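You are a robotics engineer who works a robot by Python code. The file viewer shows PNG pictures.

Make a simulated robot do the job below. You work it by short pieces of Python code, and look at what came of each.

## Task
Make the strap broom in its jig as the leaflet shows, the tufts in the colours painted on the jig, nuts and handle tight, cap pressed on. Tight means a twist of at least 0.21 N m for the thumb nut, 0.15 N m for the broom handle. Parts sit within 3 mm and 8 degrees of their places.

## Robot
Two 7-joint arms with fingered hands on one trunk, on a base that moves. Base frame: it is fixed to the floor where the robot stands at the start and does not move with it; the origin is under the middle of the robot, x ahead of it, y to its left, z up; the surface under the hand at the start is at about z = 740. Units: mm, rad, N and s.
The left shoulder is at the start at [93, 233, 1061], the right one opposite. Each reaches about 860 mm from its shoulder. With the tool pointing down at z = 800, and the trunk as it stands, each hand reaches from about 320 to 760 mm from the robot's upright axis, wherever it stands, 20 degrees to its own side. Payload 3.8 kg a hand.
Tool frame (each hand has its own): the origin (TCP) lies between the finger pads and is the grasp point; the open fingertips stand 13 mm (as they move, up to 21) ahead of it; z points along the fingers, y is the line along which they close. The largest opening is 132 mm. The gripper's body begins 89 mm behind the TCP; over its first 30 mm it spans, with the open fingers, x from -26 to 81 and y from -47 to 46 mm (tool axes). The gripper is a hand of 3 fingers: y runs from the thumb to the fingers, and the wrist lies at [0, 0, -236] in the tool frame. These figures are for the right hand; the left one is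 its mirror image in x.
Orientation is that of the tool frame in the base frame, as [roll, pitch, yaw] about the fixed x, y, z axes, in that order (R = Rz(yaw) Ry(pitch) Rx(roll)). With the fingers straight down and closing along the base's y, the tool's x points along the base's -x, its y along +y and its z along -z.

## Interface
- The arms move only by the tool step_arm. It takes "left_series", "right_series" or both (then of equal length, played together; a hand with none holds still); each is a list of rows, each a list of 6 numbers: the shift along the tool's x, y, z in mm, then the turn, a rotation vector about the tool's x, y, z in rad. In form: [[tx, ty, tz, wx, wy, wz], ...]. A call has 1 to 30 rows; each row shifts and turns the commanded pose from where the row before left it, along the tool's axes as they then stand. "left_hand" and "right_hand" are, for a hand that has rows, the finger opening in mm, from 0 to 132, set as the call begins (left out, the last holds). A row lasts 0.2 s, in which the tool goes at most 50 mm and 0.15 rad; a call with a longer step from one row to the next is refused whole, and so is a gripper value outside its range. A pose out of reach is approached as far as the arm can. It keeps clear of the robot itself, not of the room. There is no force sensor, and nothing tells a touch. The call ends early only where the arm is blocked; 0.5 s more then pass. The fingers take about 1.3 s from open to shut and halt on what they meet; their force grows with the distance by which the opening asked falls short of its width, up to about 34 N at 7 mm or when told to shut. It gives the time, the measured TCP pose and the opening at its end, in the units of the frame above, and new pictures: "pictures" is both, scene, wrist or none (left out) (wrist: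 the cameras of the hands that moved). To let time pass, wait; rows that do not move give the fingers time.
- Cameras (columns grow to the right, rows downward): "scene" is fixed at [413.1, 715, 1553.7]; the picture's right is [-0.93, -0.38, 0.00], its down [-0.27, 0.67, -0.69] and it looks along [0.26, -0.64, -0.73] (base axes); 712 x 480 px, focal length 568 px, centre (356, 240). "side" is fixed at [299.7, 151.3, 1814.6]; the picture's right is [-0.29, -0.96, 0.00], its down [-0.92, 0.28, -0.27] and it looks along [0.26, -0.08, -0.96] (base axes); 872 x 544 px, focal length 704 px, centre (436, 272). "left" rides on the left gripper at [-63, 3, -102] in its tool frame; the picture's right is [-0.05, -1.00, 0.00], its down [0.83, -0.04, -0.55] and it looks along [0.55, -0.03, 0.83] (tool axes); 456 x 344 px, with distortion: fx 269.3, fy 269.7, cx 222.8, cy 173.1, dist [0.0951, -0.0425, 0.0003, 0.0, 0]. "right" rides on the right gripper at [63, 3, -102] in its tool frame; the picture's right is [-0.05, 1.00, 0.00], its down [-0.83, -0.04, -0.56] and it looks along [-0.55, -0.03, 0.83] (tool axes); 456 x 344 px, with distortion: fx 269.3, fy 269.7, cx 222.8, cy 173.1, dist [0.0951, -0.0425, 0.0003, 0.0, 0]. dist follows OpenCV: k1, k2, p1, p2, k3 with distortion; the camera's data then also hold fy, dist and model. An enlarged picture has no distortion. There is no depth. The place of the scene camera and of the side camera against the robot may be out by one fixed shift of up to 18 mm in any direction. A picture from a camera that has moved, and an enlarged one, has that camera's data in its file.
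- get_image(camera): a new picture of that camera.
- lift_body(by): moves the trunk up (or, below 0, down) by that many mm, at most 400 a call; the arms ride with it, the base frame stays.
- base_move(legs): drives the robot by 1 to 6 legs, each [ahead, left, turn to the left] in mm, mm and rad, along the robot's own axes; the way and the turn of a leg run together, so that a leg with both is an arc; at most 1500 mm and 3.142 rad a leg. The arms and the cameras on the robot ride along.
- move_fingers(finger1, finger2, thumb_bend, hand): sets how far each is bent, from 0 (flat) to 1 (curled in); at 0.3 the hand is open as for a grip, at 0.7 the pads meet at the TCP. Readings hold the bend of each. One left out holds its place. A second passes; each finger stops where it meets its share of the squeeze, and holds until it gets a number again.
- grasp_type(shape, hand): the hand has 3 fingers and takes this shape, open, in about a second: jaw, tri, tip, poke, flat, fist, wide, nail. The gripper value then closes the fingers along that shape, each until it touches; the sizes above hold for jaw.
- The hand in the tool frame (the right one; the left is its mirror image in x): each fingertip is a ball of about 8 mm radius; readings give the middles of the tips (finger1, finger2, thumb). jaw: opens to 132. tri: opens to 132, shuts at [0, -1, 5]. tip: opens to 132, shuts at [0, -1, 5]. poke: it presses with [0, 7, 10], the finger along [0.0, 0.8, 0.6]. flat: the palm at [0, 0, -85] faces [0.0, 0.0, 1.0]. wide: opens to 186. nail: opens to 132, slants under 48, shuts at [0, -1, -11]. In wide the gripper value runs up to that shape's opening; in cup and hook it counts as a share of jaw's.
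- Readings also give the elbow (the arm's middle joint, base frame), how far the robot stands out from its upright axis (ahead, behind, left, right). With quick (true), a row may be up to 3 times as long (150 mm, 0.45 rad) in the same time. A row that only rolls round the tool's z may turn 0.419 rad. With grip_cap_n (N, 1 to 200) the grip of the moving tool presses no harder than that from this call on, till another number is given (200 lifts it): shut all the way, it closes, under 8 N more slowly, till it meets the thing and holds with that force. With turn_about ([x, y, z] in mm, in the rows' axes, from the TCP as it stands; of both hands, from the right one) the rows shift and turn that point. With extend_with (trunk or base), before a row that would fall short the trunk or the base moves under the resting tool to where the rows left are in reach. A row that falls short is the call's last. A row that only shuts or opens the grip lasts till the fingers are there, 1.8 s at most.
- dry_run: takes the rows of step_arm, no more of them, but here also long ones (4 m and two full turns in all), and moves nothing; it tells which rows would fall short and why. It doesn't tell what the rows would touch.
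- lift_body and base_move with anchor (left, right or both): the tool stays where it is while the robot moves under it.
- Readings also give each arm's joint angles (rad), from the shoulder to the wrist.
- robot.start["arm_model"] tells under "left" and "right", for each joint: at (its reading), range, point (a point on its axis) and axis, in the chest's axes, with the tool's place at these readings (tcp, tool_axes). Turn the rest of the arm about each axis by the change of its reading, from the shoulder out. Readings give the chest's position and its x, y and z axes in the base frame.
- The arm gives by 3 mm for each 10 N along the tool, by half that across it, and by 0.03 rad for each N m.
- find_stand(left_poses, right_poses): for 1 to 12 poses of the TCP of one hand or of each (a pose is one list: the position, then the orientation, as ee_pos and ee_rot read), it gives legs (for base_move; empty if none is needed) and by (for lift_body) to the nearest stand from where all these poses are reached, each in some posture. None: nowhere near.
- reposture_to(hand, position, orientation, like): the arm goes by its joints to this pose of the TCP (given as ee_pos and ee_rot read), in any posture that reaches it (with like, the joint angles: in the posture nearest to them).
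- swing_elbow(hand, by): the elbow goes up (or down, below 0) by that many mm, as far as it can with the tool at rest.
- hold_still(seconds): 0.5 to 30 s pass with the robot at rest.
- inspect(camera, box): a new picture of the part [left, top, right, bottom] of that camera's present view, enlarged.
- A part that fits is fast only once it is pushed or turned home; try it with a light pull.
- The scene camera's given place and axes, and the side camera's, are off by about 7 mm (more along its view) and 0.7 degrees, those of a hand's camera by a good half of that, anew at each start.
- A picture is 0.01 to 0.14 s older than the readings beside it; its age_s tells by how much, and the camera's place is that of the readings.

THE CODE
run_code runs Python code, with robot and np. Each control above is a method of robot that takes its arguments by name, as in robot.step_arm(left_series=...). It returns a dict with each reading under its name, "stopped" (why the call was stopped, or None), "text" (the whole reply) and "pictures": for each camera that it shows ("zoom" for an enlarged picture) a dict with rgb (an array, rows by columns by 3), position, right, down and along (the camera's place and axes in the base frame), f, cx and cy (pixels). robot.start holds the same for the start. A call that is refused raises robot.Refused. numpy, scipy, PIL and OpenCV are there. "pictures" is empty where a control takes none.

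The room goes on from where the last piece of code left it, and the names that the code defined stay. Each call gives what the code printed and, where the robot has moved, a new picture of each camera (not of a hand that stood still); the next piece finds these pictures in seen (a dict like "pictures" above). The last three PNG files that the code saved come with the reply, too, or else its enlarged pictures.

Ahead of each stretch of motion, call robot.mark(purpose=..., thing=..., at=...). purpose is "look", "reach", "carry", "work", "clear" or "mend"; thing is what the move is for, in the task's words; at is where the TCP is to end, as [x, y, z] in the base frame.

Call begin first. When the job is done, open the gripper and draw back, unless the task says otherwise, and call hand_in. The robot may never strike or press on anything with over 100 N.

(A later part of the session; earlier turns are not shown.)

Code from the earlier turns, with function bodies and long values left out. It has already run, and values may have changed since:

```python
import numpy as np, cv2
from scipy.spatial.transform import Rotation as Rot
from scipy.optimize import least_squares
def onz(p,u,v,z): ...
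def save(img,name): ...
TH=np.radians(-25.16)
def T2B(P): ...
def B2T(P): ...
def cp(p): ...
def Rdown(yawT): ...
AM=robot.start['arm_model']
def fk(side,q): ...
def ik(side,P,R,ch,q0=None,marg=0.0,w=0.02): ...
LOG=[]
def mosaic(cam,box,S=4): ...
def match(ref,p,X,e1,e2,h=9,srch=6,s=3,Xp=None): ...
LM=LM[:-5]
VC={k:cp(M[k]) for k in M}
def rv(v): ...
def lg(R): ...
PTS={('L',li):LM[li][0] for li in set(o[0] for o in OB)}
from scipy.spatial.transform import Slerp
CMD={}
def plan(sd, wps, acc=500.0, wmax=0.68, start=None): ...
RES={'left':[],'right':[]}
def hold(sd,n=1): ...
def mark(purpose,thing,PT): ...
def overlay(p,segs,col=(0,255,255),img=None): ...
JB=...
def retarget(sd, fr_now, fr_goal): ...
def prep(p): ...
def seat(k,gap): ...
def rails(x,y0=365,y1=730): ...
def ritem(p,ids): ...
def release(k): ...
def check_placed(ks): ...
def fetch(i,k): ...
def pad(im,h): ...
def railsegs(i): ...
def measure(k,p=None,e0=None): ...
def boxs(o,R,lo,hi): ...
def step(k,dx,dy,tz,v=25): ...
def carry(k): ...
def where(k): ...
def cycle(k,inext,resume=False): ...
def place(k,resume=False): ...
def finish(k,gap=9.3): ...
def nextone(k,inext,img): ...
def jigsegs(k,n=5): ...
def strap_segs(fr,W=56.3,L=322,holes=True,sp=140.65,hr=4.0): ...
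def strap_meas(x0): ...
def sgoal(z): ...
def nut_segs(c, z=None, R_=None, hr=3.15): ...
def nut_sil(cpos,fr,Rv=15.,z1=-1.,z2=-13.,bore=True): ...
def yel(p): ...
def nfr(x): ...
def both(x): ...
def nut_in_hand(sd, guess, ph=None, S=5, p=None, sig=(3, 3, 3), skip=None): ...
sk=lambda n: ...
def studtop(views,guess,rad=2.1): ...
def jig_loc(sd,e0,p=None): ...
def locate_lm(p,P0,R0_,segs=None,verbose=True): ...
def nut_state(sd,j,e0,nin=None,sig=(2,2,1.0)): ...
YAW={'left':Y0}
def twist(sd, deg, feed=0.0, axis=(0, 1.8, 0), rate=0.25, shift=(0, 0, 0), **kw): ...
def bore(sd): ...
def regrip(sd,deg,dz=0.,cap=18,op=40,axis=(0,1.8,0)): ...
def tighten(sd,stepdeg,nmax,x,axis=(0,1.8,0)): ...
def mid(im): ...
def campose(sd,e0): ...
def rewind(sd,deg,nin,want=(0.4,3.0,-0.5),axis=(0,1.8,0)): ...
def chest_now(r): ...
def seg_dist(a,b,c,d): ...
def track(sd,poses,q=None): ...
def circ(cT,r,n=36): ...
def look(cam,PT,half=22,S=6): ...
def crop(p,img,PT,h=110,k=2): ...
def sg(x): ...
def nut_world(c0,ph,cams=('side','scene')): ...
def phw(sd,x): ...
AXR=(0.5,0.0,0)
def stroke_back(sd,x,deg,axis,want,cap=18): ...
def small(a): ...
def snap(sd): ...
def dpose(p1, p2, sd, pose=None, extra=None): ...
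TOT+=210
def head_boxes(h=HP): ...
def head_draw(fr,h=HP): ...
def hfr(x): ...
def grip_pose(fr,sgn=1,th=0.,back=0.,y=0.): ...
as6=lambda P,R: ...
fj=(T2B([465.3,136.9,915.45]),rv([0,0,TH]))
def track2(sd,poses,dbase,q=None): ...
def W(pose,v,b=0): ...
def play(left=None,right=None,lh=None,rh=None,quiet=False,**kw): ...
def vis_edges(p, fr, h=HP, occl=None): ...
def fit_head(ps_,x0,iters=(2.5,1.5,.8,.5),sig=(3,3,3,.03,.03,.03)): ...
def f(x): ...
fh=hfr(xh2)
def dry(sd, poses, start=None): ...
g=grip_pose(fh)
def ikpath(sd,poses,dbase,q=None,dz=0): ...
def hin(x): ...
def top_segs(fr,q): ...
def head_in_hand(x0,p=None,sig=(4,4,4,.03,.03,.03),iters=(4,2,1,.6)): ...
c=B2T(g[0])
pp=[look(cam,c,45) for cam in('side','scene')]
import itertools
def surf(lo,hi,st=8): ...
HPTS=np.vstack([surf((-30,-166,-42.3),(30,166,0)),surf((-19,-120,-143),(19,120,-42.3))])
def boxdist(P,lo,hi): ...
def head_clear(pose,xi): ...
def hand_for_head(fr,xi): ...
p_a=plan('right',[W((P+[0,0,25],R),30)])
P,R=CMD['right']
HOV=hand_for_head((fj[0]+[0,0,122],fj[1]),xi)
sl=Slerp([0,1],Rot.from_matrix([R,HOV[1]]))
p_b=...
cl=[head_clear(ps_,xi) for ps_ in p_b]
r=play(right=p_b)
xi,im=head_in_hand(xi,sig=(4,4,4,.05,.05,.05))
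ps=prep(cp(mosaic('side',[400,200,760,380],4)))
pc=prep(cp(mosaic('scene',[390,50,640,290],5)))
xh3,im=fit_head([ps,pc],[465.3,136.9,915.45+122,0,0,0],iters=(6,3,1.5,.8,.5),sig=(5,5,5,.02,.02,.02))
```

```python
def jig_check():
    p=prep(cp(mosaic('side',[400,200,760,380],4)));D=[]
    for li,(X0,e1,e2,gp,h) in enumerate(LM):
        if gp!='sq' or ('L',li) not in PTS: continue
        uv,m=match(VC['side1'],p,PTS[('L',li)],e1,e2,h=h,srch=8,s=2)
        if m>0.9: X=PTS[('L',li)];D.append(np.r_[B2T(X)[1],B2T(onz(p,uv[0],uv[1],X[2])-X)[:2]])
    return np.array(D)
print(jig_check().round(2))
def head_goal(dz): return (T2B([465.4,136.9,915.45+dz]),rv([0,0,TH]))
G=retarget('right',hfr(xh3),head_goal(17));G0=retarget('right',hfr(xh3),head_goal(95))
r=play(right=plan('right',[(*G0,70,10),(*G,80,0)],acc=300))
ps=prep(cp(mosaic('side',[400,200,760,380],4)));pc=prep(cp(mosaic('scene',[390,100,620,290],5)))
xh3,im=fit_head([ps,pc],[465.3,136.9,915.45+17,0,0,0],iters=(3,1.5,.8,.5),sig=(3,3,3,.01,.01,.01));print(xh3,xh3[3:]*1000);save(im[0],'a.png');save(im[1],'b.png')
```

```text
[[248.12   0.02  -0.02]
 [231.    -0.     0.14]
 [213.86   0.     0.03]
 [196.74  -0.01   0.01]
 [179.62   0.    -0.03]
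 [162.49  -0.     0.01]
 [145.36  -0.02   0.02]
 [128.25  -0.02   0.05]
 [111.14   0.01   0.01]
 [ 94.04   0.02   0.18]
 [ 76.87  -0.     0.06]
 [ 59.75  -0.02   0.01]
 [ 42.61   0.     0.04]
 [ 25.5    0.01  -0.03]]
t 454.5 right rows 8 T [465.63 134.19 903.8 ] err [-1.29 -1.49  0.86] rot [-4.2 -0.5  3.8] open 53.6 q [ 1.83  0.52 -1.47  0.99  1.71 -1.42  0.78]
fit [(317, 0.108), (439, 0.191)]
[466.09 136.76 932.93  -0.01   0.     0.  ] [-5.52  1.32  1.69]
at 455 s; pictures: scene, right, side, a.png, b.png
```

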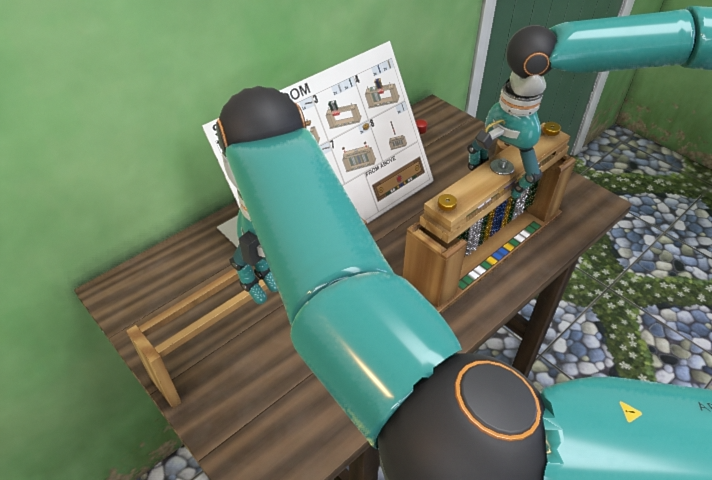

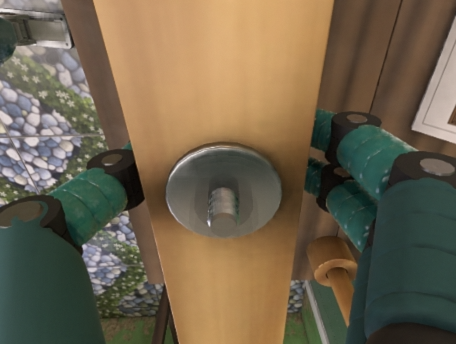

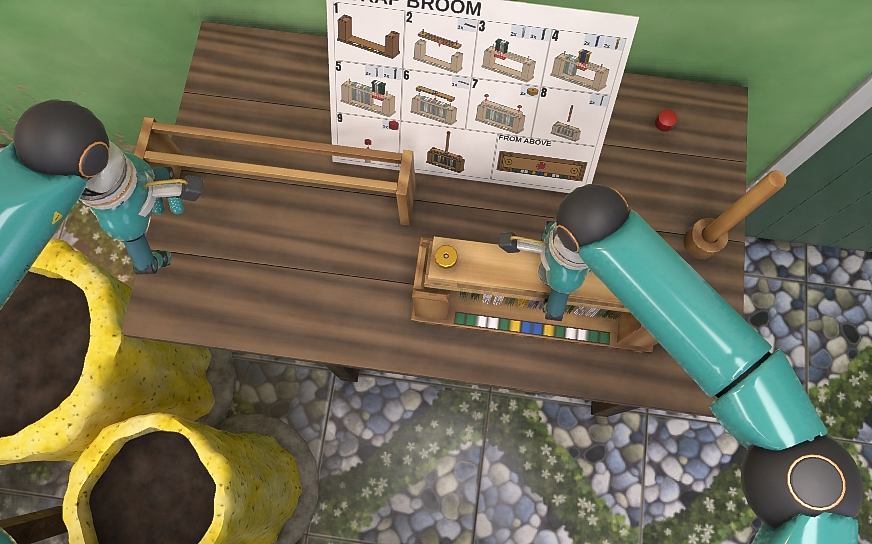

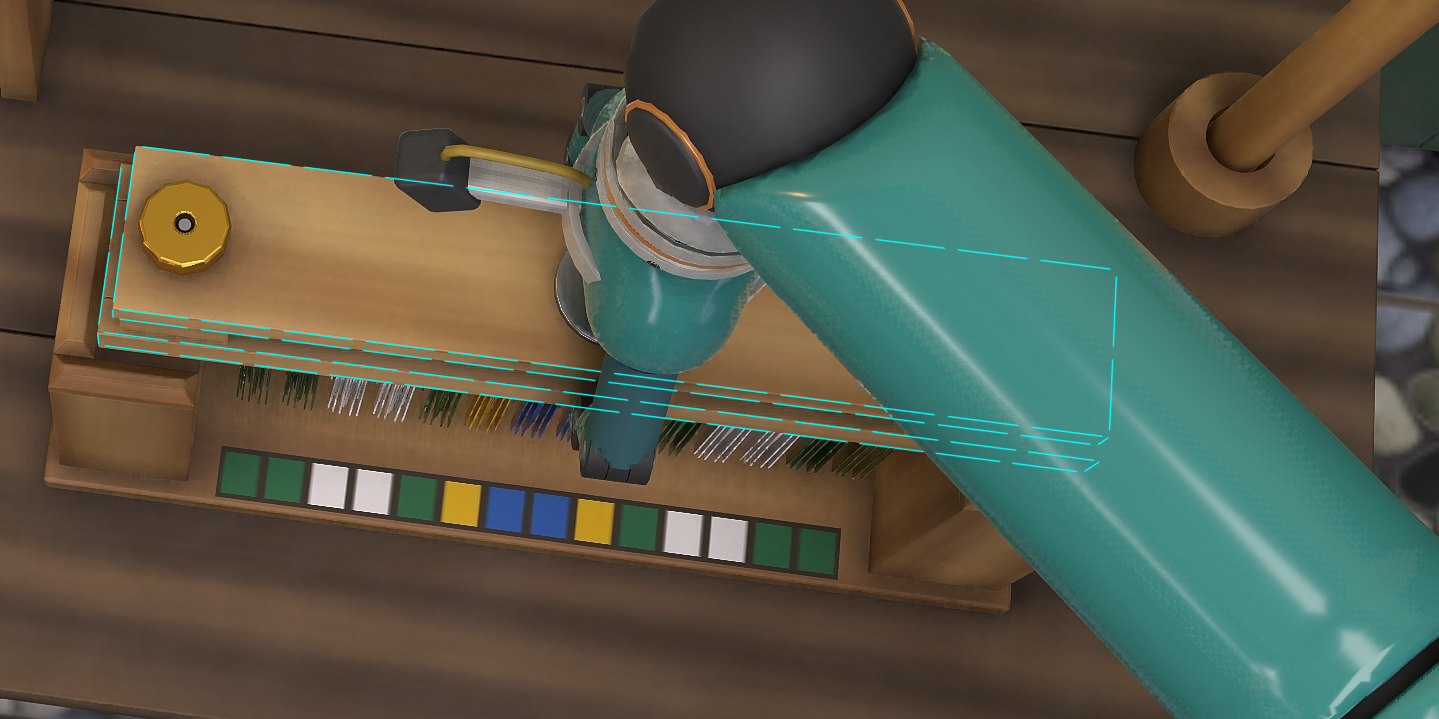

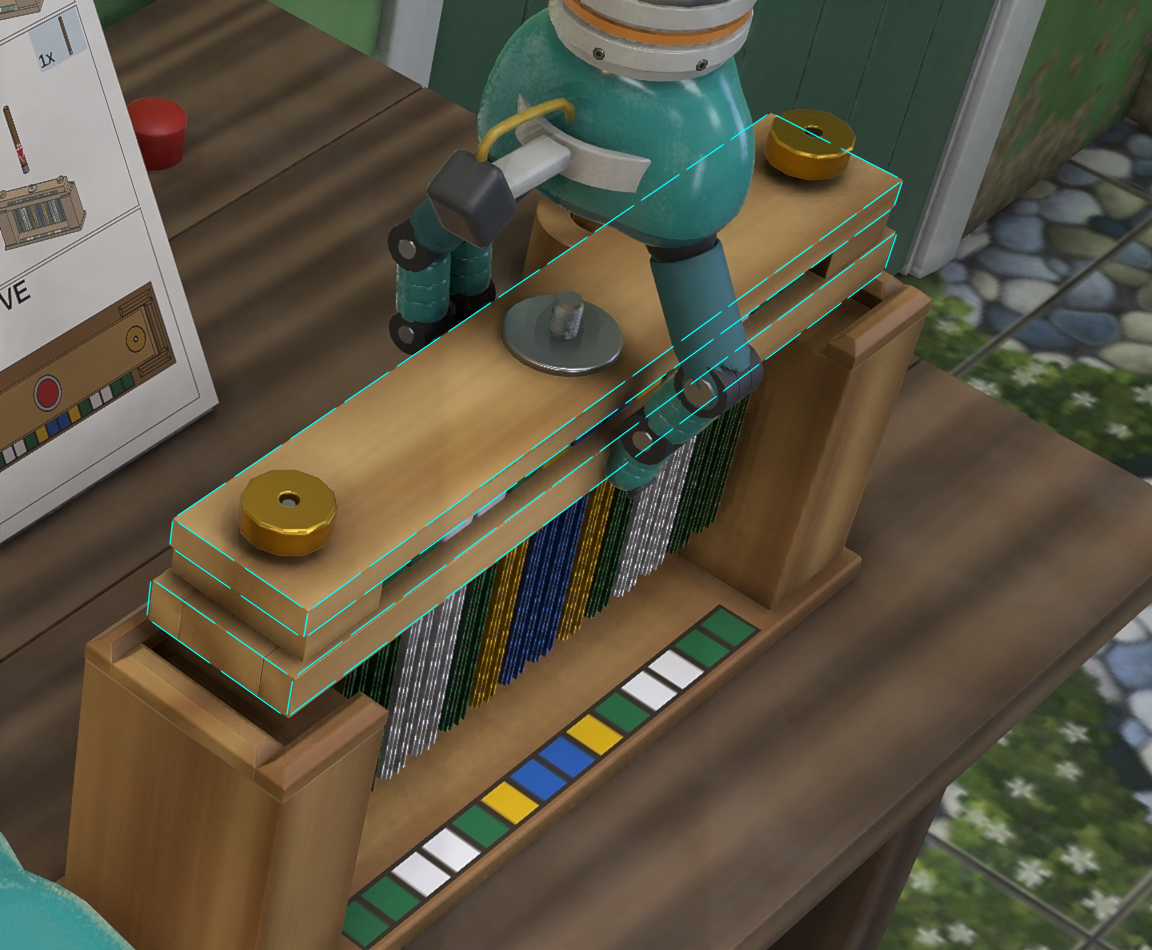

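```python
G0=retarget('right',hfr(xh3),head_goal(14));G=retarget('right',hfr(xh3),head_goal(-1.2))
r=play(right=plan('right',[(*G0,10,1),(*G,15,0)],acc=200))
ps=prep(cp(mosaic('side',[400,200,760,380],4)));pc=prep(cp(mosaic('scene',[390,100,620,290],5)))
xh3,im=fit_head([ps,pc],[465.3,136.9,915.45,0,0,0],iters=(3,1.5,.8,.5),sig=(3,3,3,.01,.01,.01));print(xh3,xh3[3:]*1000);save(im[1],'b.png')
```

```text
t 456.3 right rows 8 T [465.43 133.44 886.3 ] err [-0.83 -2.55  2.04] rot [-3.7 -2.1 -1.6] open 53.6 q [ 1.8   0.51 -1.47  0.99  1.7  -1.4   0.79]
fit [(316, 0.09), (391, 0.157)]
[465.15 136.61 915.62  -0.     0.    -0.  ] [-0.82  1.05 -4.55]
at 456 s; pictures: scene, right, side, b.png
```

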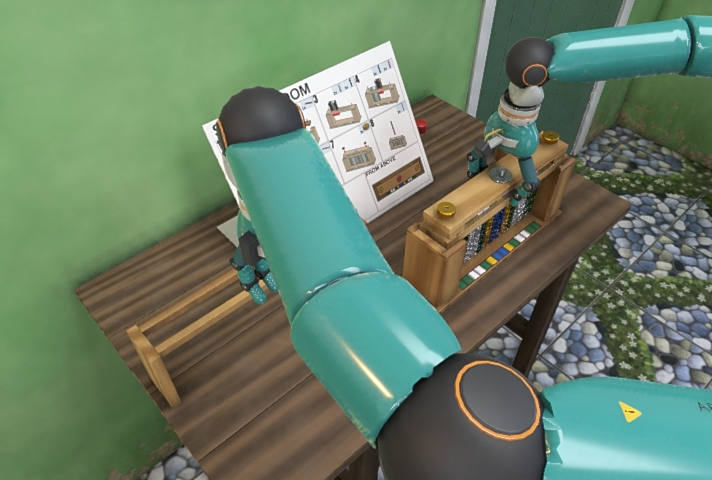

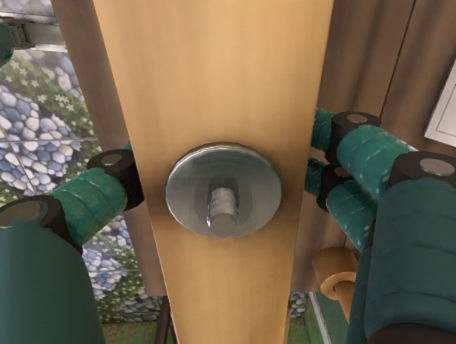

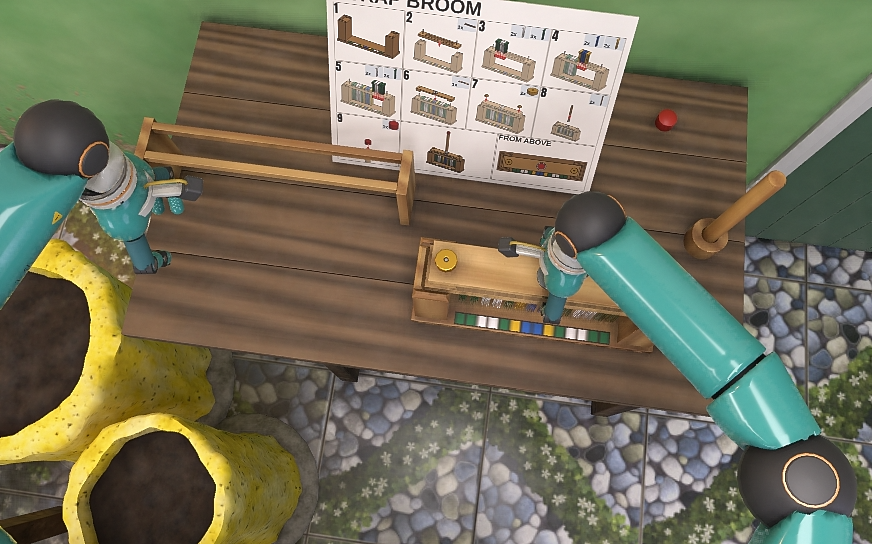

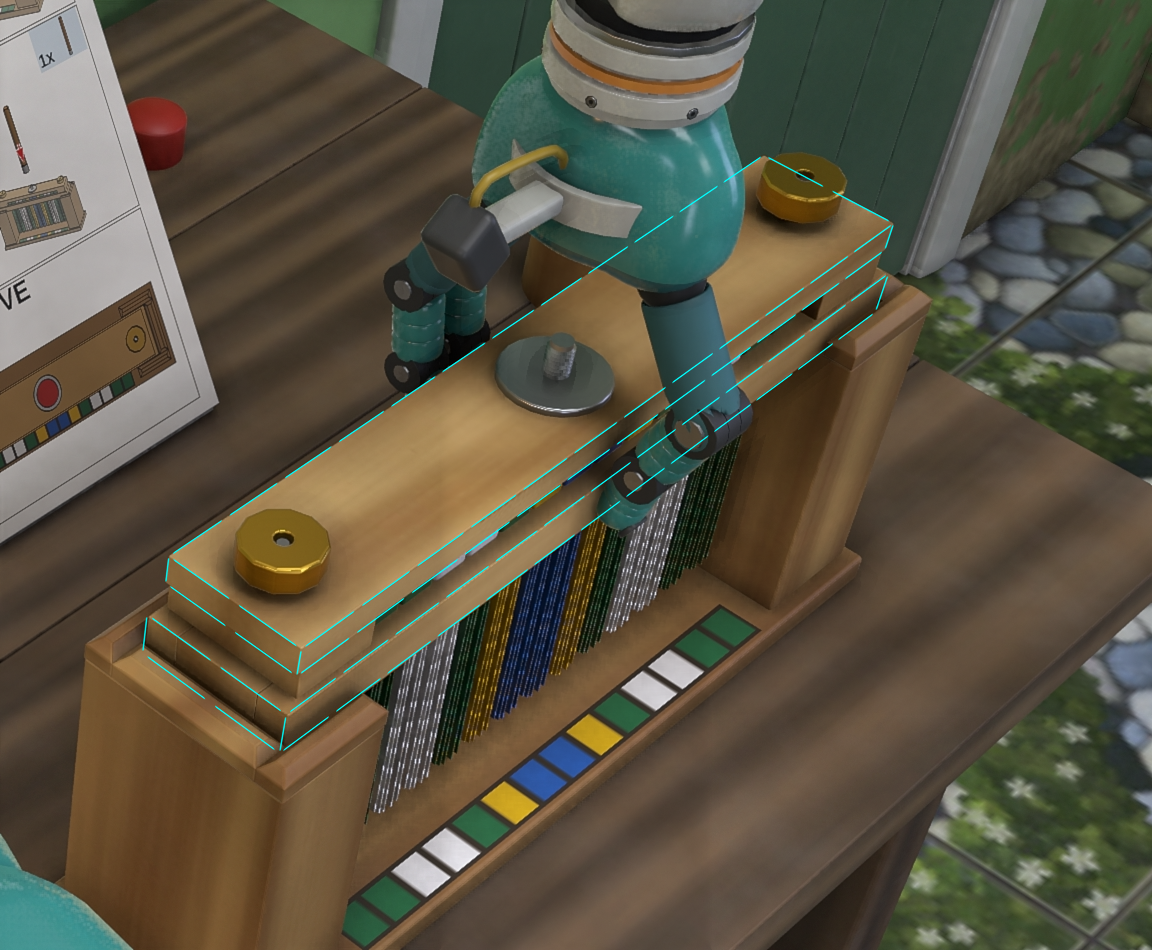

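```python
r=LOG[-1];bx,by,bh=r['robot x, y, heading'];cP,cR=chest_now(r)
Rb=rv([0,0,bh]);cPl=Rb.T@(cP-[bx,by,0]);cRl=Rb.T@cR;print(cPl)
def chest_at(X,Y,hd,dz=0):
    Rb=rv([0,0,TH+np.radians(hd)]);return T2B([X,Y,dz])+Rb@cPl,Rb@cRl
tg={'nut':(465,-4,932),'hpick':(604.6,-118,965),'hup':(604.6,-118,1100),'hhov':(465,137,1180),'mount':(465,137,1145),'cap':(806,-49,755),'caphov':(465,137,1225)}
q00=np.array([1.6,1.2,-1.3,1.8,1.7,-1.5,0.])
for X,Y,hd,dz in[(110,259,-3,0),(110,200,10,0),(110,170,20,0),(110,170,20,30),(80,150,25,30),(110,100,20,30),(110,60,30,30),(50,100,25,30),(-129,208,-3,30),(0,150,10,30)]:
    ch=chest_at(X,Y,hd,dz);out={}
    for k,P in tg.items():
        q,e,mg=ik('right',T2B(P),Rdown(70),ch,q00);out[k]=f"{e:.0f}/{mg[:6].min():.2f}j{mg[:6].argmin()+1}"
    print(X,Y,hd,dz,out)
```

```text
[   9.7     0.28 1155.7 ]
110 259 -3 0 {'nut': '0/0.24j4', 'hpick': '0/0.47j6', 'hup': '0/0.13j6', 'hhov': '0/0.03j6', 'mount': '0/0.00j6', 'cap': '46/0.16j4', 'caphov': '0/0.03j6'}
110 200 10 0 {'nut': '0/0.06j4', 'hpick': '0/0.55j6', 'hup': '0/0.24j6', 'hhov': '0/0.02j6', 'mount': '0/0.01j6', 'cap': '3/0.16j4', 'caphov': '0/0.03j6'}
110 170 20 0 {'nut': '9/0.00j4', 'hpick': '0/0.48j4', 'hup': '0/0.25j6', 'hhov': '0/0.02j6', 'mount': '0/0.04j6', 'cap': '0/0.77j6', 'caphov': '0/0.04j6'}
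110 170 20 30 {'nut': '8/0.00j4', 'hpick': '0/0.51j4', 'hup': '0/0.34j6', 'hhov': '0/0.03j6', 'mount': '0/0.11j6', 'cap': '0/0.71j4', 'caphov': '0/0.03j6'}
80 150 25 30 {'nut': '0/0.01j4', 'hpick': '0/0.51j4', 'hup': '0/0.34j6', 'hhov': '0/0.04j6', 'mount': '0/0.13j6', 'cap': '0/0.54j4', 'caphov': '0/0.01j6'}
110 100 20 30 {'nut': '0/0.00j4', 'hpick': '0/0.44j4', 'hup': '0/0.32j6', 'hhov': '0/0.01j6', 'mount': '0/0.09j6', 'cap': '0/0.68j4', 'caphov': '0/0.03j6'}
110 60 30 30 {'nut': '13/0.00j4', 'hpick': '0/0.32j4', 'hup': '0/0.35j6', 'hhov': '0/0.02j6', 'mount': '0/0.10j6', 'cap': '0/0.84j6', 'caphov': '0/0.03j6'}
50 100 25 30 {'nut': '0/0.12j4', 'hpick': '0/0.61j4', 'hup': '0/0.32j6', 'hhov': '0/0.00j6', 'mount': '0/0.26j6', 'cap': '15/0.16j4', 'caphov': '0/0.03j6'}
-129 208 -3 30 {'nut': '0/0.51j6', 'hpick': '58/0.16j4', 'hup': '69/0.16j4', 'hhov': '0/0.05j6', 'mount': '0/0.07j6', 'cap': '241/0.16j4', 'caphov': '6/0.04j6'}
0 150 10 30 {'nut': '0/0.48j4', 'hpick': '0/0.51j6', 'hup': '0/0.22j6', 'hhov': '0/0.03j6', 'mount': '0/0.05j6', 'cap': '95/0.15j4', 'caphov': '0/0.25j6'}
at 456 s; pictures: none, as the robot has not moved
```

```python
RG=np.array(AM['right']['range'])
def ikm(P,R,ch,q0s):
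    best=None;Pc=ch[1].T@(P-ch[0]);Rc=ch[1].T@R
    for q0 in q0s:
        def f(q):
            p,Rr,_,_=fk('right',q);mg=np.minimum(q-RG[:,0],RG[:,1]-q)[:6]
            return np.r_[(p-Pc)*3,900*lg(Rr@Rc.T),np.exp(-mg*5)*2]
        s=least_squares(f,q0,max_nfev=150);q=s.x;mg=np.minimum(q-RG[:,0],RG[:,1]-q)[:6];e=np.linalg.norm(s.fun[:6])/3
        if best is None or (e<2 and mg.min()>best[2].min()):best=(q,e,mg)
    return best
q0s=[np.array([2.3,1.3,-1.4,1.8,1.8,-1.6,0.]),np.array([1.7,1.2,-1.2,1.8,1.7,-1.5,0.])]
for X,Y,hd,dz in[(110,259,-3,30),(110,200,10,30),(80,150,25,30),(50,100,25,30),(0,150,10,30),(40,200,5,30)]:
    ch=chest_at(X,Y,hd,dz);print(X,Y,hd,dz)
    for k,P in(('mount',(465,137,1125)),('hhov',(465,137,1165)),('caphov',(465,137,1215))):
        q,e,mg=ikm(T2B(P),Rdown(70),ch,q0s);print('   ',k,q,round(e,1),mg.min().round(2),mg.argmin()+1,B2T(fk('right',q)[2][3]@ch[1].T+ch[0]).round())
```

```text
110 259 -3 30
    mount [ 2.35  1.13 -1.57  2.07  2.13 -1.45  0.09] 0.0 0.44 4 [ 366. -144. 1382.]
    hhov [ 2.42  1.13 -1.55  2.    2.21 -1.53  0.05] 0.0 0.48 6 [ 355. -141. 1397.]
    caphov [ 2.52  1.12 -1.56  1.88  2.3  -1.62 -0.  ] 0.0 0.39 6 [ 342. -133. 1417.]
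110 200 10 30
    mount [ 2.35  1.21 -1.54  2.17  2.14 -1.46  0.34] 0.0 0.34 4 [ 439. -160. 1378.]
    hhov [ 2.42  1.21 -1.53  2.09  2.23 -1.54  0.3 ] 0.0 0.42 4 [ 428. -160. 1393.]
    caphov [ 2.53  1.21 -1.54  1.98  2.31 -1.63  0.25] 0.0 0.38 6 [ 413. -155. 1413.]
80 150 25 30
    mount [ 2.37  1.37 -1.62  2.2   2.14 -1.48  0.47] 0.0 0.31 4 [ 477. -162. 1372.]
    hhov [ 2.44  1.37 -1.59  2.13  2.21 -1.57  0.44] 0.0 0.39 4 [ 468. -162. 1384.]
    caphov [ 2.55  1.35 -1.6   2.01  2.3  -1.67  0.4 ] 0.0 0.34 6 [ 456. -158. 1402.]
50 100 25 30
    mount [ 2.36  1.21 -1.65  2.01  2.12 -1.46  0.42] 0.0 0.5 4 [ 462. -162. 1378.]
    hhov [ 2.5   1.2  -1.74  1.93  2.22 -1.5   0.35] 0.0 0.47 1 [ 443. -161. 1404.]
    caphov [ 2.55  1.18 -1.69  1.82  2.28 -1.62  0.32] 0.0 0.38 6 [ 434. -158. 1416.]
0 150 10 30
    mount [ 2.36  0.98 -1.72  1.7   2.14 -1.45  0.06] 0.0 0.56 6 [ 356. -141. 1382.]
    hhov [ 2.42  0.97 -1.71  1.63  2.2  -1.52  0.02] 0.0 0.48 6 [ 345. -137. 1399.]
    caphov [ 2.57  0.94 -1.82  1.52  2.32 -1.58 -0.08] 0.0 0.4 1 [ 322. -125. 1430.]
40 200 5 30
    mount [ 2.36  1.05 -1.67  1.86  2.13 -1.45  0.07] 0.0 0.56 6 [ 360. -142. 1383.]
    hhov [ 2.43  1.05 -1.66  1.79  2.2  -1.52  0.03] 0.0 0.49 6 [ 349. -138. 1400.]
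    caphov [ 2.52  1.03 -1.68  1.68  2.27 -1.61 -0.03] 0.0 0.4 6 [ 335. -130. 1420.]
at 456 s; pictures: none, as the robot has not moved
```

```python
P,R=CMD['right'];P0=B2T(P)
mark('clear','broom head',P0+[0,0,85])
r=play(right=hold('right'),rh=84);print(r['right_fingertips'])
assert r['right_opening']>78
o,Rh=hfr(xh3);NRW=B2T(o+Rh@np.array([0,-140.75,15.3]));print(NRW)
G=NRW+[0,0,38]-np.array([-1,-2,1]);yw=165
mark('reach','thumb nut',NRW+[0,0,2.5])
pp_=plan('right',[(P0+[0,0,62],R,110,8),(P0+[0,-20,95],15,150,20),(G+[0,10,8],150,150,5),(G,yw,80,0)],wmax=1.3)
print(len(pp_),dry('right',pp_))
r=play(right=pp_,quick=True);YAW['right']=yw
x,sc,img=nut_in_hand('right',(0,0,38),None,skip=None,sig=(4,4,4));print(x[:3],'ph %.1f'%np.degrees(x[3]),sc);save(img,'a.png')
ps=prep(cp(mosaic('side',[400,200,760,380],4)));pc=prep(cp(mosaic('scene',[390,100,620,290],5)))
xh3,im=fit_head([ps,pc],xh3,iters=(2,1.2,.8,.5),sig=(3,3,3,.01,.01,.01));print(xh3,xh3[3:]*1000)
```

```text
t 457.7 right rows 1 T [463.48 134.06 884.9 ] err [-2.79 -1.92  0.64] rot [-3.7 -2.1 -1.6] open 81.6 q [ 1.79  0.52 -1.47  0.99  1.7  -1.39  0.79]
[[12.3, 49.5, 4.7], [-11.6, 49.7, 4.4], [0.0, -50.6, 4.4]]
[464.53  -4.12 931.03]
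16 every row is in reach
right fingertips at the last pose, as now bent (base frame): [[373.0, -178.0, 964.0], [388.0, -160.0, 964.0], [458.0, -234.0, 965.0]]
t 461.2 right rows 16 T [464.1   -4.63 969.6 ] err [-1.43 -2.51  1.57] rot [ 4.2 -3.8 -3.3] open 81.7 q [ 1.8   0.85 -1.34  1.16  1.69 -1.57 -2.23]
[-0.37 -0.5  39.17] ph 5.2 57
fit [(425, 0.075), (467, 0.156)]
[465.15 136.59 915.47  -0.     0.    -0.  ] [-1.09  0.18 -4.9 ]
at 461 s; pictures: scene, right, side, a.png
```

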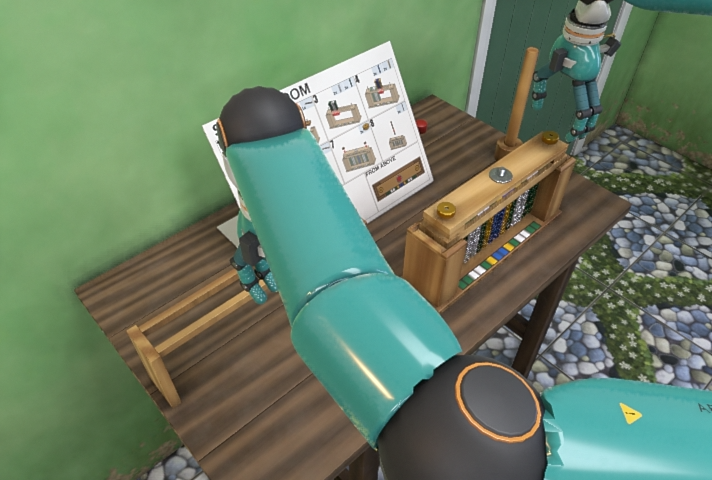

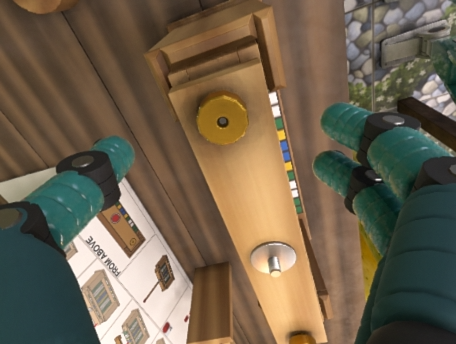

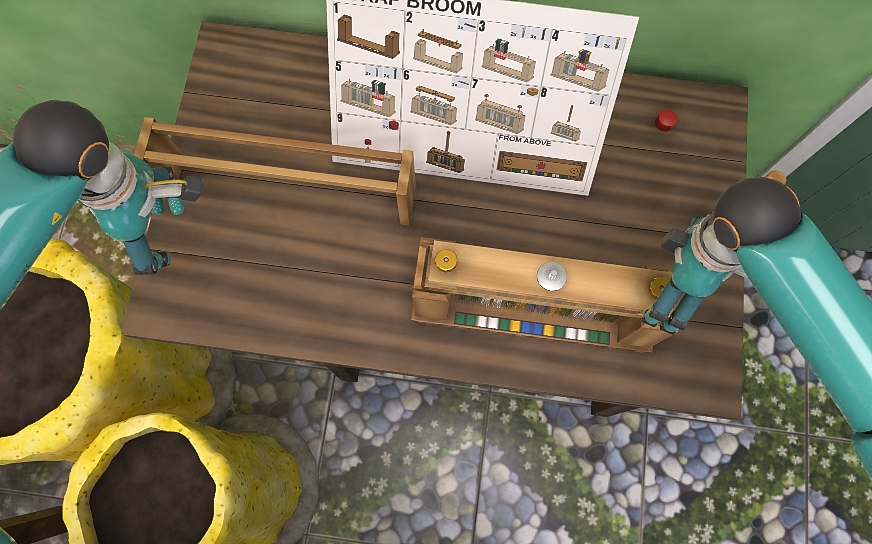

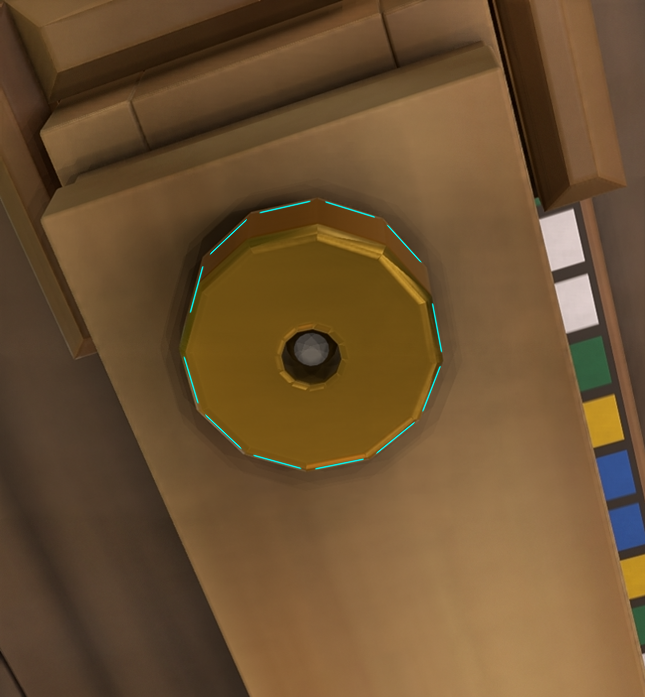

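```python
P,R=CMD['right'];G=B2T(P+R@(x[:3]-np.array([0.4,0.2,3.4])));yw=175
r=play(right=plan('right',[(G+[0,0,10],yw,50,4),(G,yw,18,0)]),rh=44,grip_cap_n=34);YAW['right']=yw
x,sc,img=nut_in_hand('right',(0.4,0.2,3.4),None,skip=None,sig=(3,3,3));print(x[:3],'ph %.1f'%np.degrees(x[3]),sc,r['right_fingertips']);save(img,'a.png')
p=look('scene',NRW,25);save(crop(p,p['rgb'],NRW,150,3),'b.png')
```

```text
t 462.9 right rows 6 T [465.56  -3.5  934.3 ] err [-0.85 -1.94  2.03] rot [ 2.8 -1.9 -5.8] open 43.7 q [ 1.74  0.83 -1.34  1.16  1.65 -1.52 -2.4 ]
[0.49 0.29 2.88] ph 14.8 49 [[11.9, 28.8, 5.2], [-13.1, 29.4, 5.3], [0.5, -30.8, 4.0]]
at 463 s; pictures: scene, right, side, a.png, b.png
```

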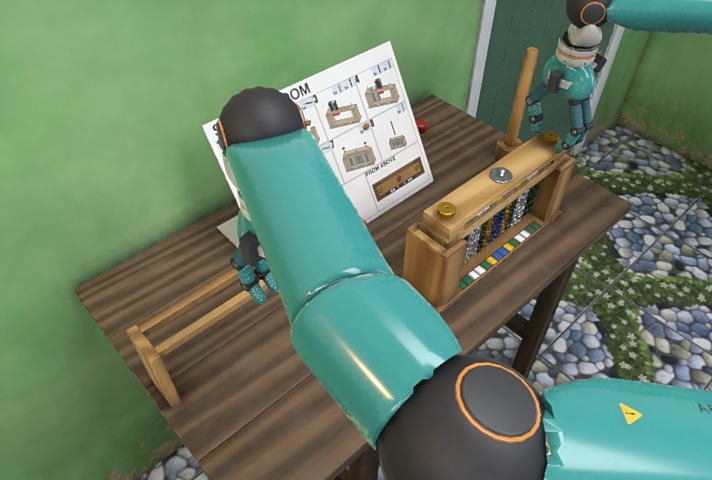

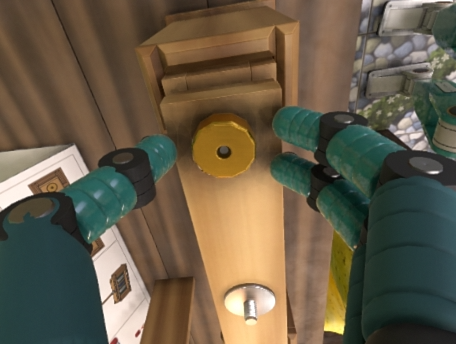

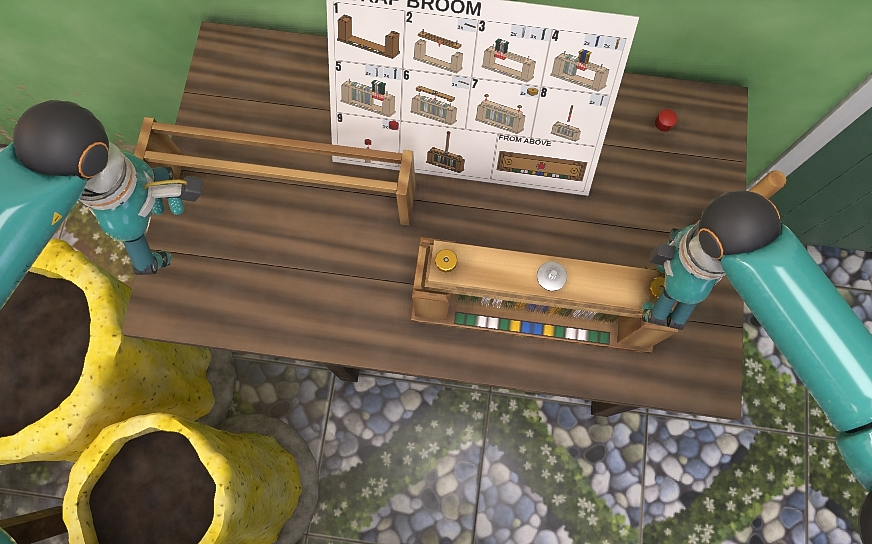

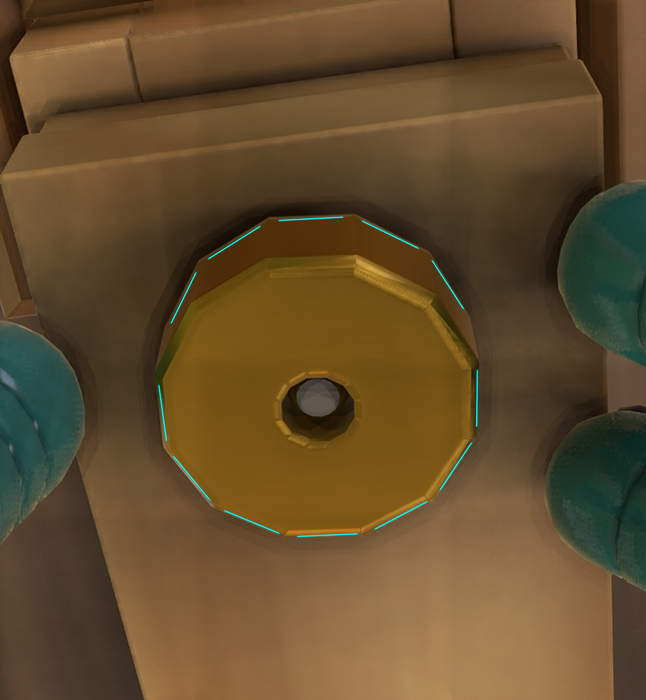

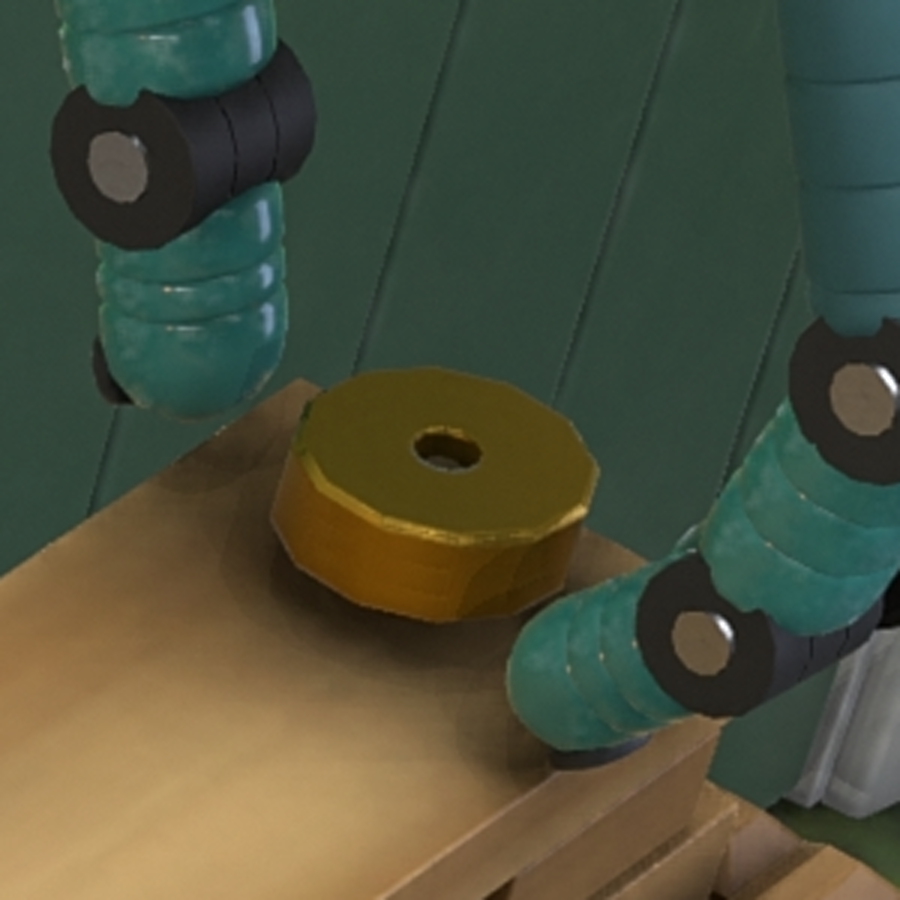

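```python
p0=snap('right')
r=play(right=hold('right'),rh=0,grip_cap_n=34);print(r['right_fingertips'])
x,sc,img=nut_in_hand('right',x[:3],None,skip=sk,sig=(2,2,1));print(x[:3],'ph %.1f'%np.degrees(x[3]),sc);save(img,'a.png')
p1=snap('right');dpose(p0,p1,'right')
p=look('scene',NRW,25);save(crop(p,p['rgb'],NRW,150,3),'b.png')
```

```text
t 464.4 right rows 1 T [466.38  -2.67 932.5 ] err [-0.02 -1.11  0.23] rot [ 0.9 -0.7 -3.8] open 20.8 q [ 1.74  0.83 -1.34  1.16  1.65 -1.52 -2.4 ]
[[12.5, 17.2, 4.6], [-12.2, 16.3, 5.8], [0.5, -20.3, 4.3]]
[0.29 0.89 2.6 ] ph 15.3 30
 dpose: shift [ 0.69 -0.12 -0.44] rot mrad [ 0.1  0.  -0.8] {'s': 19, 't': 32, 'f': 73, 'j': 13} of 204
at 464 s; pictures: scene, right, side, a.png, b.png
```

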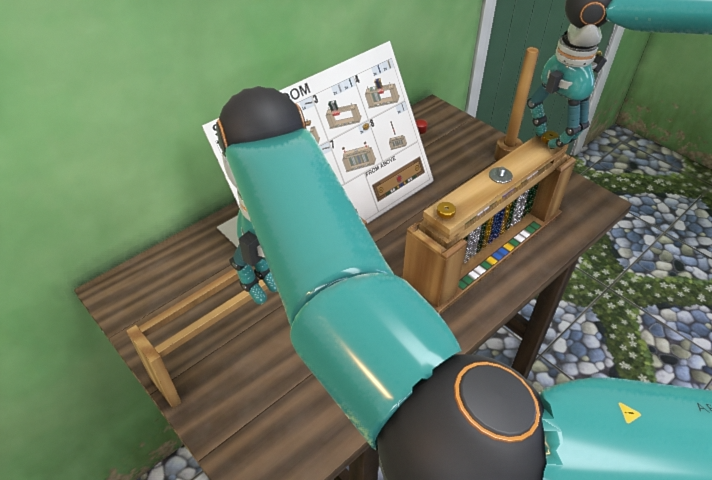

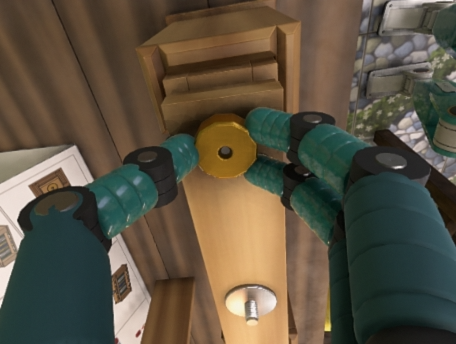

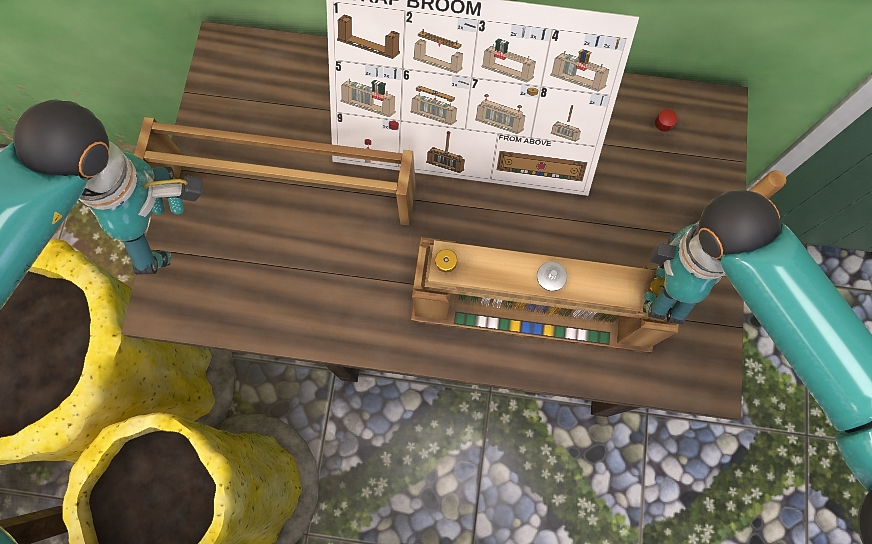

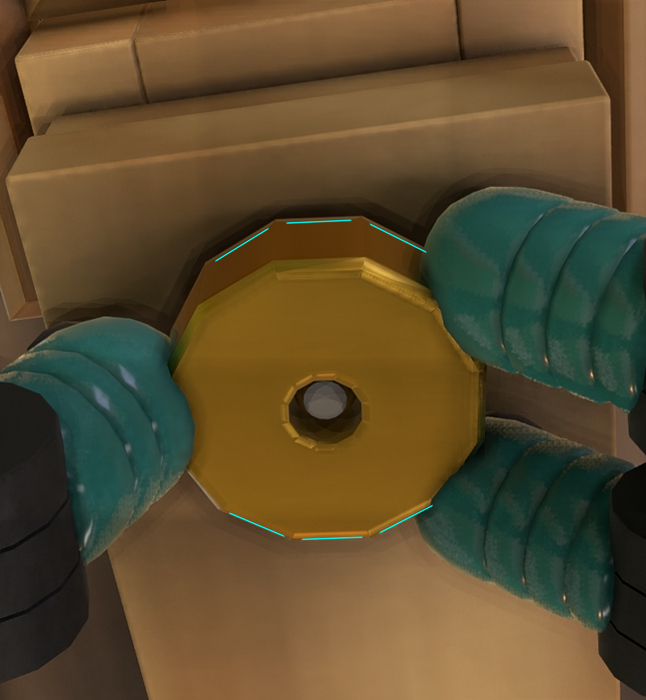

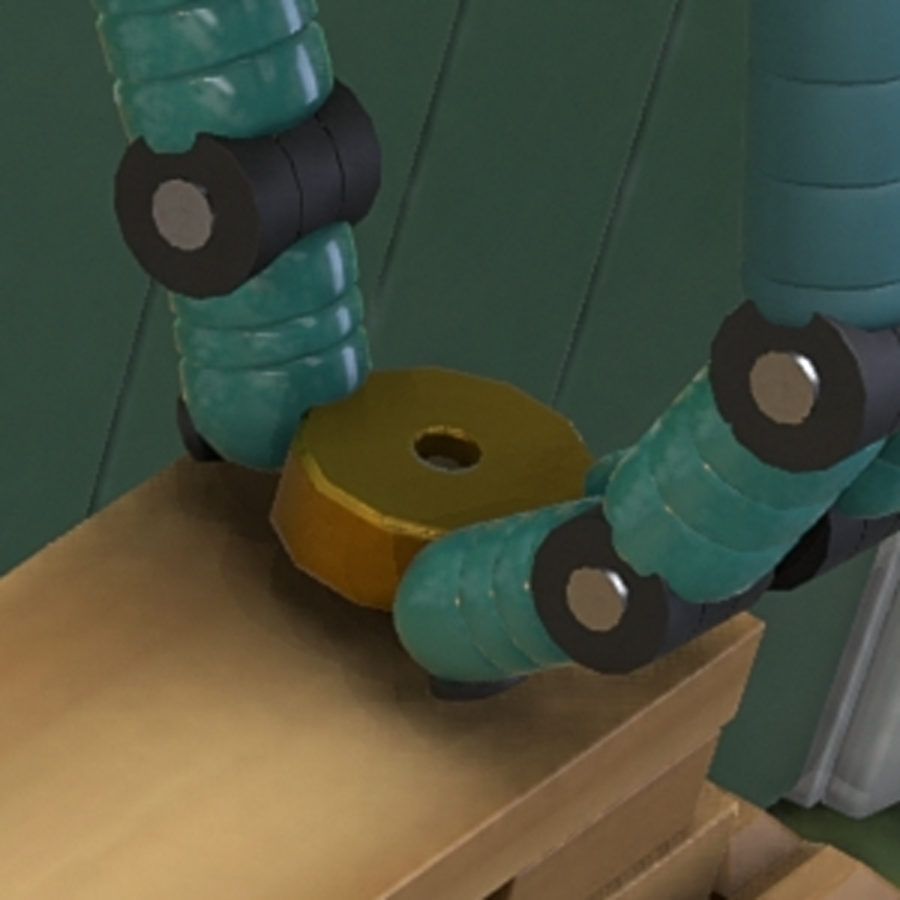

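```python
mark('work','thumb nut',B2T(CMD['right'][0]))
ims=[small(bore('right'))]
def tstep(deg,feed=0.):
    global x,TOT
    r=twist('right',deg,feed=feed,axis=AXR,rate=0.2,quiet=True);TOT+=deg;e=RES['right'][-1];ph=np.degrees(x[3])
    x,sc,img=nut_in_hand('right',x[:3],None,skip=sk,sig=(2,2,1));d=(np.degrees(x[3])-ph+15)%30-15
    print(TOT,'nut',x[:3],'ph %.1f (%+.1f)'%(np.degrees(x[3]),d),sc,'err',e[:3].round(1),'rot',e[3:].round(1),r['right_opening'],r['right_fingertips'],'q7',r['right_joint angles'][6]);ims.append(small(bore('right')))
    return d,e[5],sc,img
TOT=1315
for k in range(3):
    d,lag,sc,img=tstep(50,0.1)
    if abs(d)>3 or lag>8 or sc<15 or not 1<x[2]<4.2: break
save(np.hstack(ims),'a.png');save(img,'b.png')
```

```text
1365 nut [0.44 1.   2.48] ph 14.9 (-0.4) 29 err [-1.5 -2.8  1.5] rot [ 2.4 -0.7 -5.1] 21.3 [[12.5, 17.2, 4.6], [-12.2, 16.3, 5.8], [-0.1, -18.4, 2.5]] q7 -1.532
1415 nut [0.54 0.98 2.01] ph 14.6 (-0.4) 27 err [ 0.  -1.3  1.1] rot [ 1.5 -4.5 -1.7] 21.3 [[12.5, 17.2, 4.6], [-12.2, 16.3, 5.8], [-0.1, -18.4, 2.5]] q7 -0.665
1465 nut [0.35 0.81 2.46] ph 14.5 (-0.1) 28 err [-0.3 -0.8  1.4] rot [-2.1 -5.   4. ] 21.3 [[12.5, 17.2, 4.6], [-12.2, 16.3, 5.8], [-0.1, -18.4, 2.5]] q7 0.209
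at 473 s; pictures: scene, right, side, a.png, b.png
```

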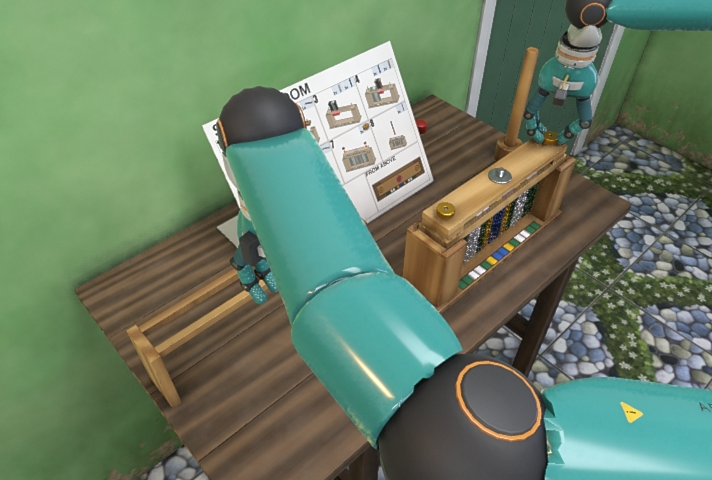

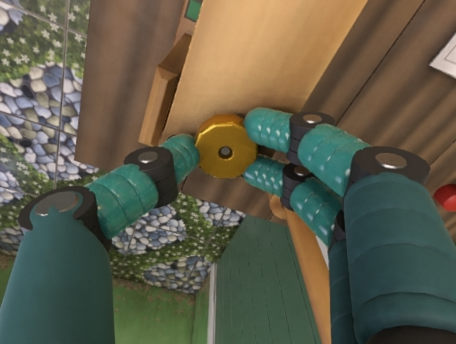

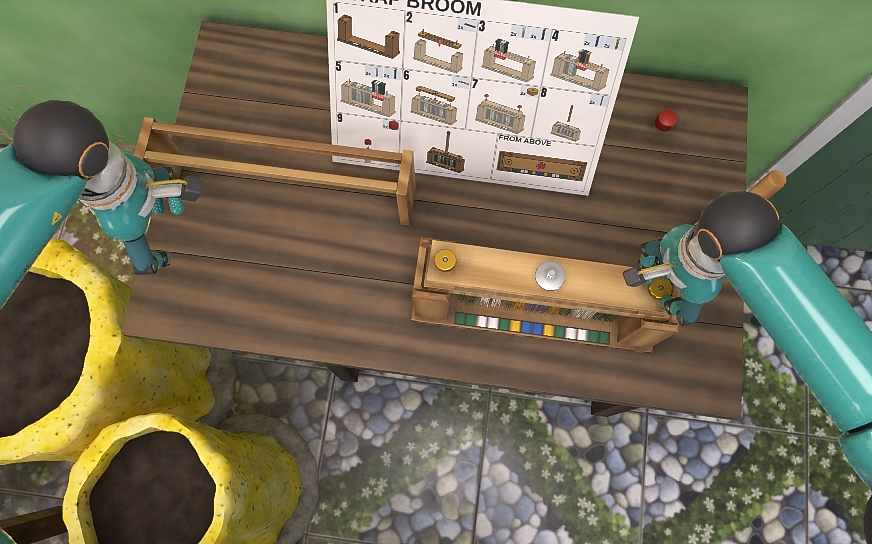

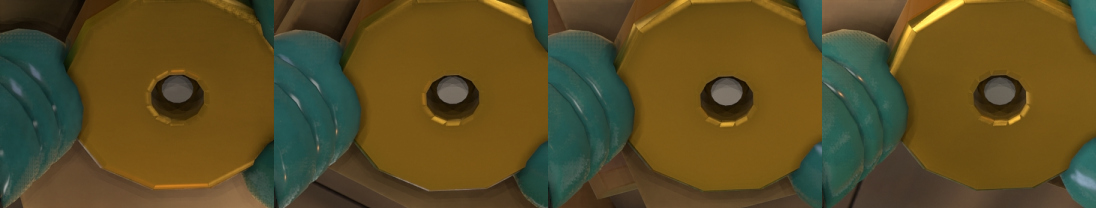

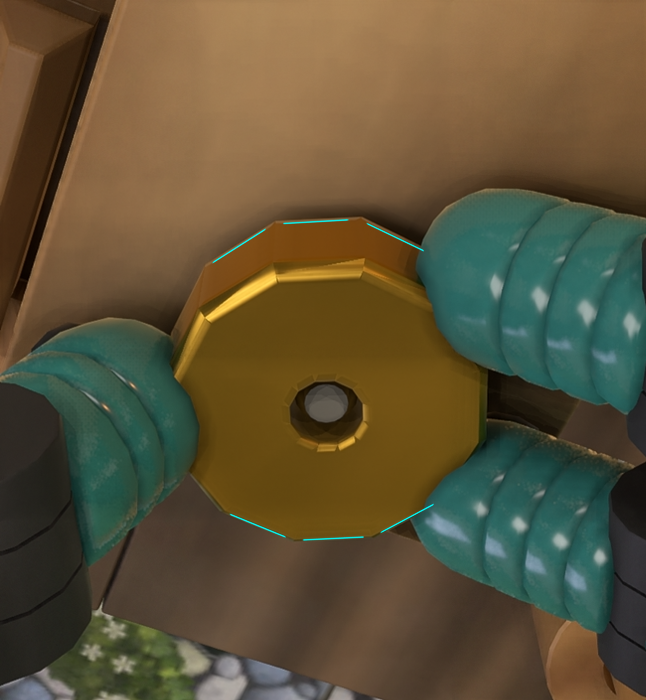

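```python
def head_now(x0=None):
    global xh3
    ps=prep(cp(mosaic('side',[400,200,760,380],4)));pc=prep(cp(mosaic('scene',[390,100,620,290],5)))
    xh3,im=fit_head([ps,pc],xh3 if x0 is None else x0,iters=(3,1.5,.8,.5),sig=(3,3,3,.01,.01,.01));print('head',xh3[:3],(xh3[3:]*1000).round(1));return im
head_now()
assert abs(xh3[2]-915.5)<1 and np.abs(xh3[3:5]).max()<.01
for k in range(2):
    d,lag,sc,img=tstep(35,0.05)
    if abs(d)>3 or lag>12 or sc<15 or not 1<x[2]<4.2: break
im=head_now()
save(np.hstack(ims[-4:]),'a.png');save(img,'b.png')
```

```text
fit [(392, 0.086), (424, 0.154)]
head [465.29 138.06 915.08] [-1.1 -4.1 -6.2]
1500 nut [0.31 0.56 2.66] ph 13.2 (-1.3) 24 err [-0.3 -1.1  0.6] rot [-3.1 -0.1 -1.1] 21.2 [[12.2, 16.4, 5.0], [-12.2, 16.3, 5.8], [-0.1, -20.1, 4.2]] q7 0.822
1535 nut [0.14 0.16 3.35] ph 8.5 (-4.8) 19 err [-0.2 -1.4  0.6] rot [-1.   3.2 10.7] 20.8 [[12.2, 16.4, 5.0], [-12.2, 16.3, 5.8], [-0.1, -20.1, 4.2]] q7 1.415
fit [(386, 0.078), (432, 0.175)]
head [465.43 138.71 915.29] [-0.2 -2.2 -7. ]
at 484 s; pictures: scene, right, side, a.png, b.png
```

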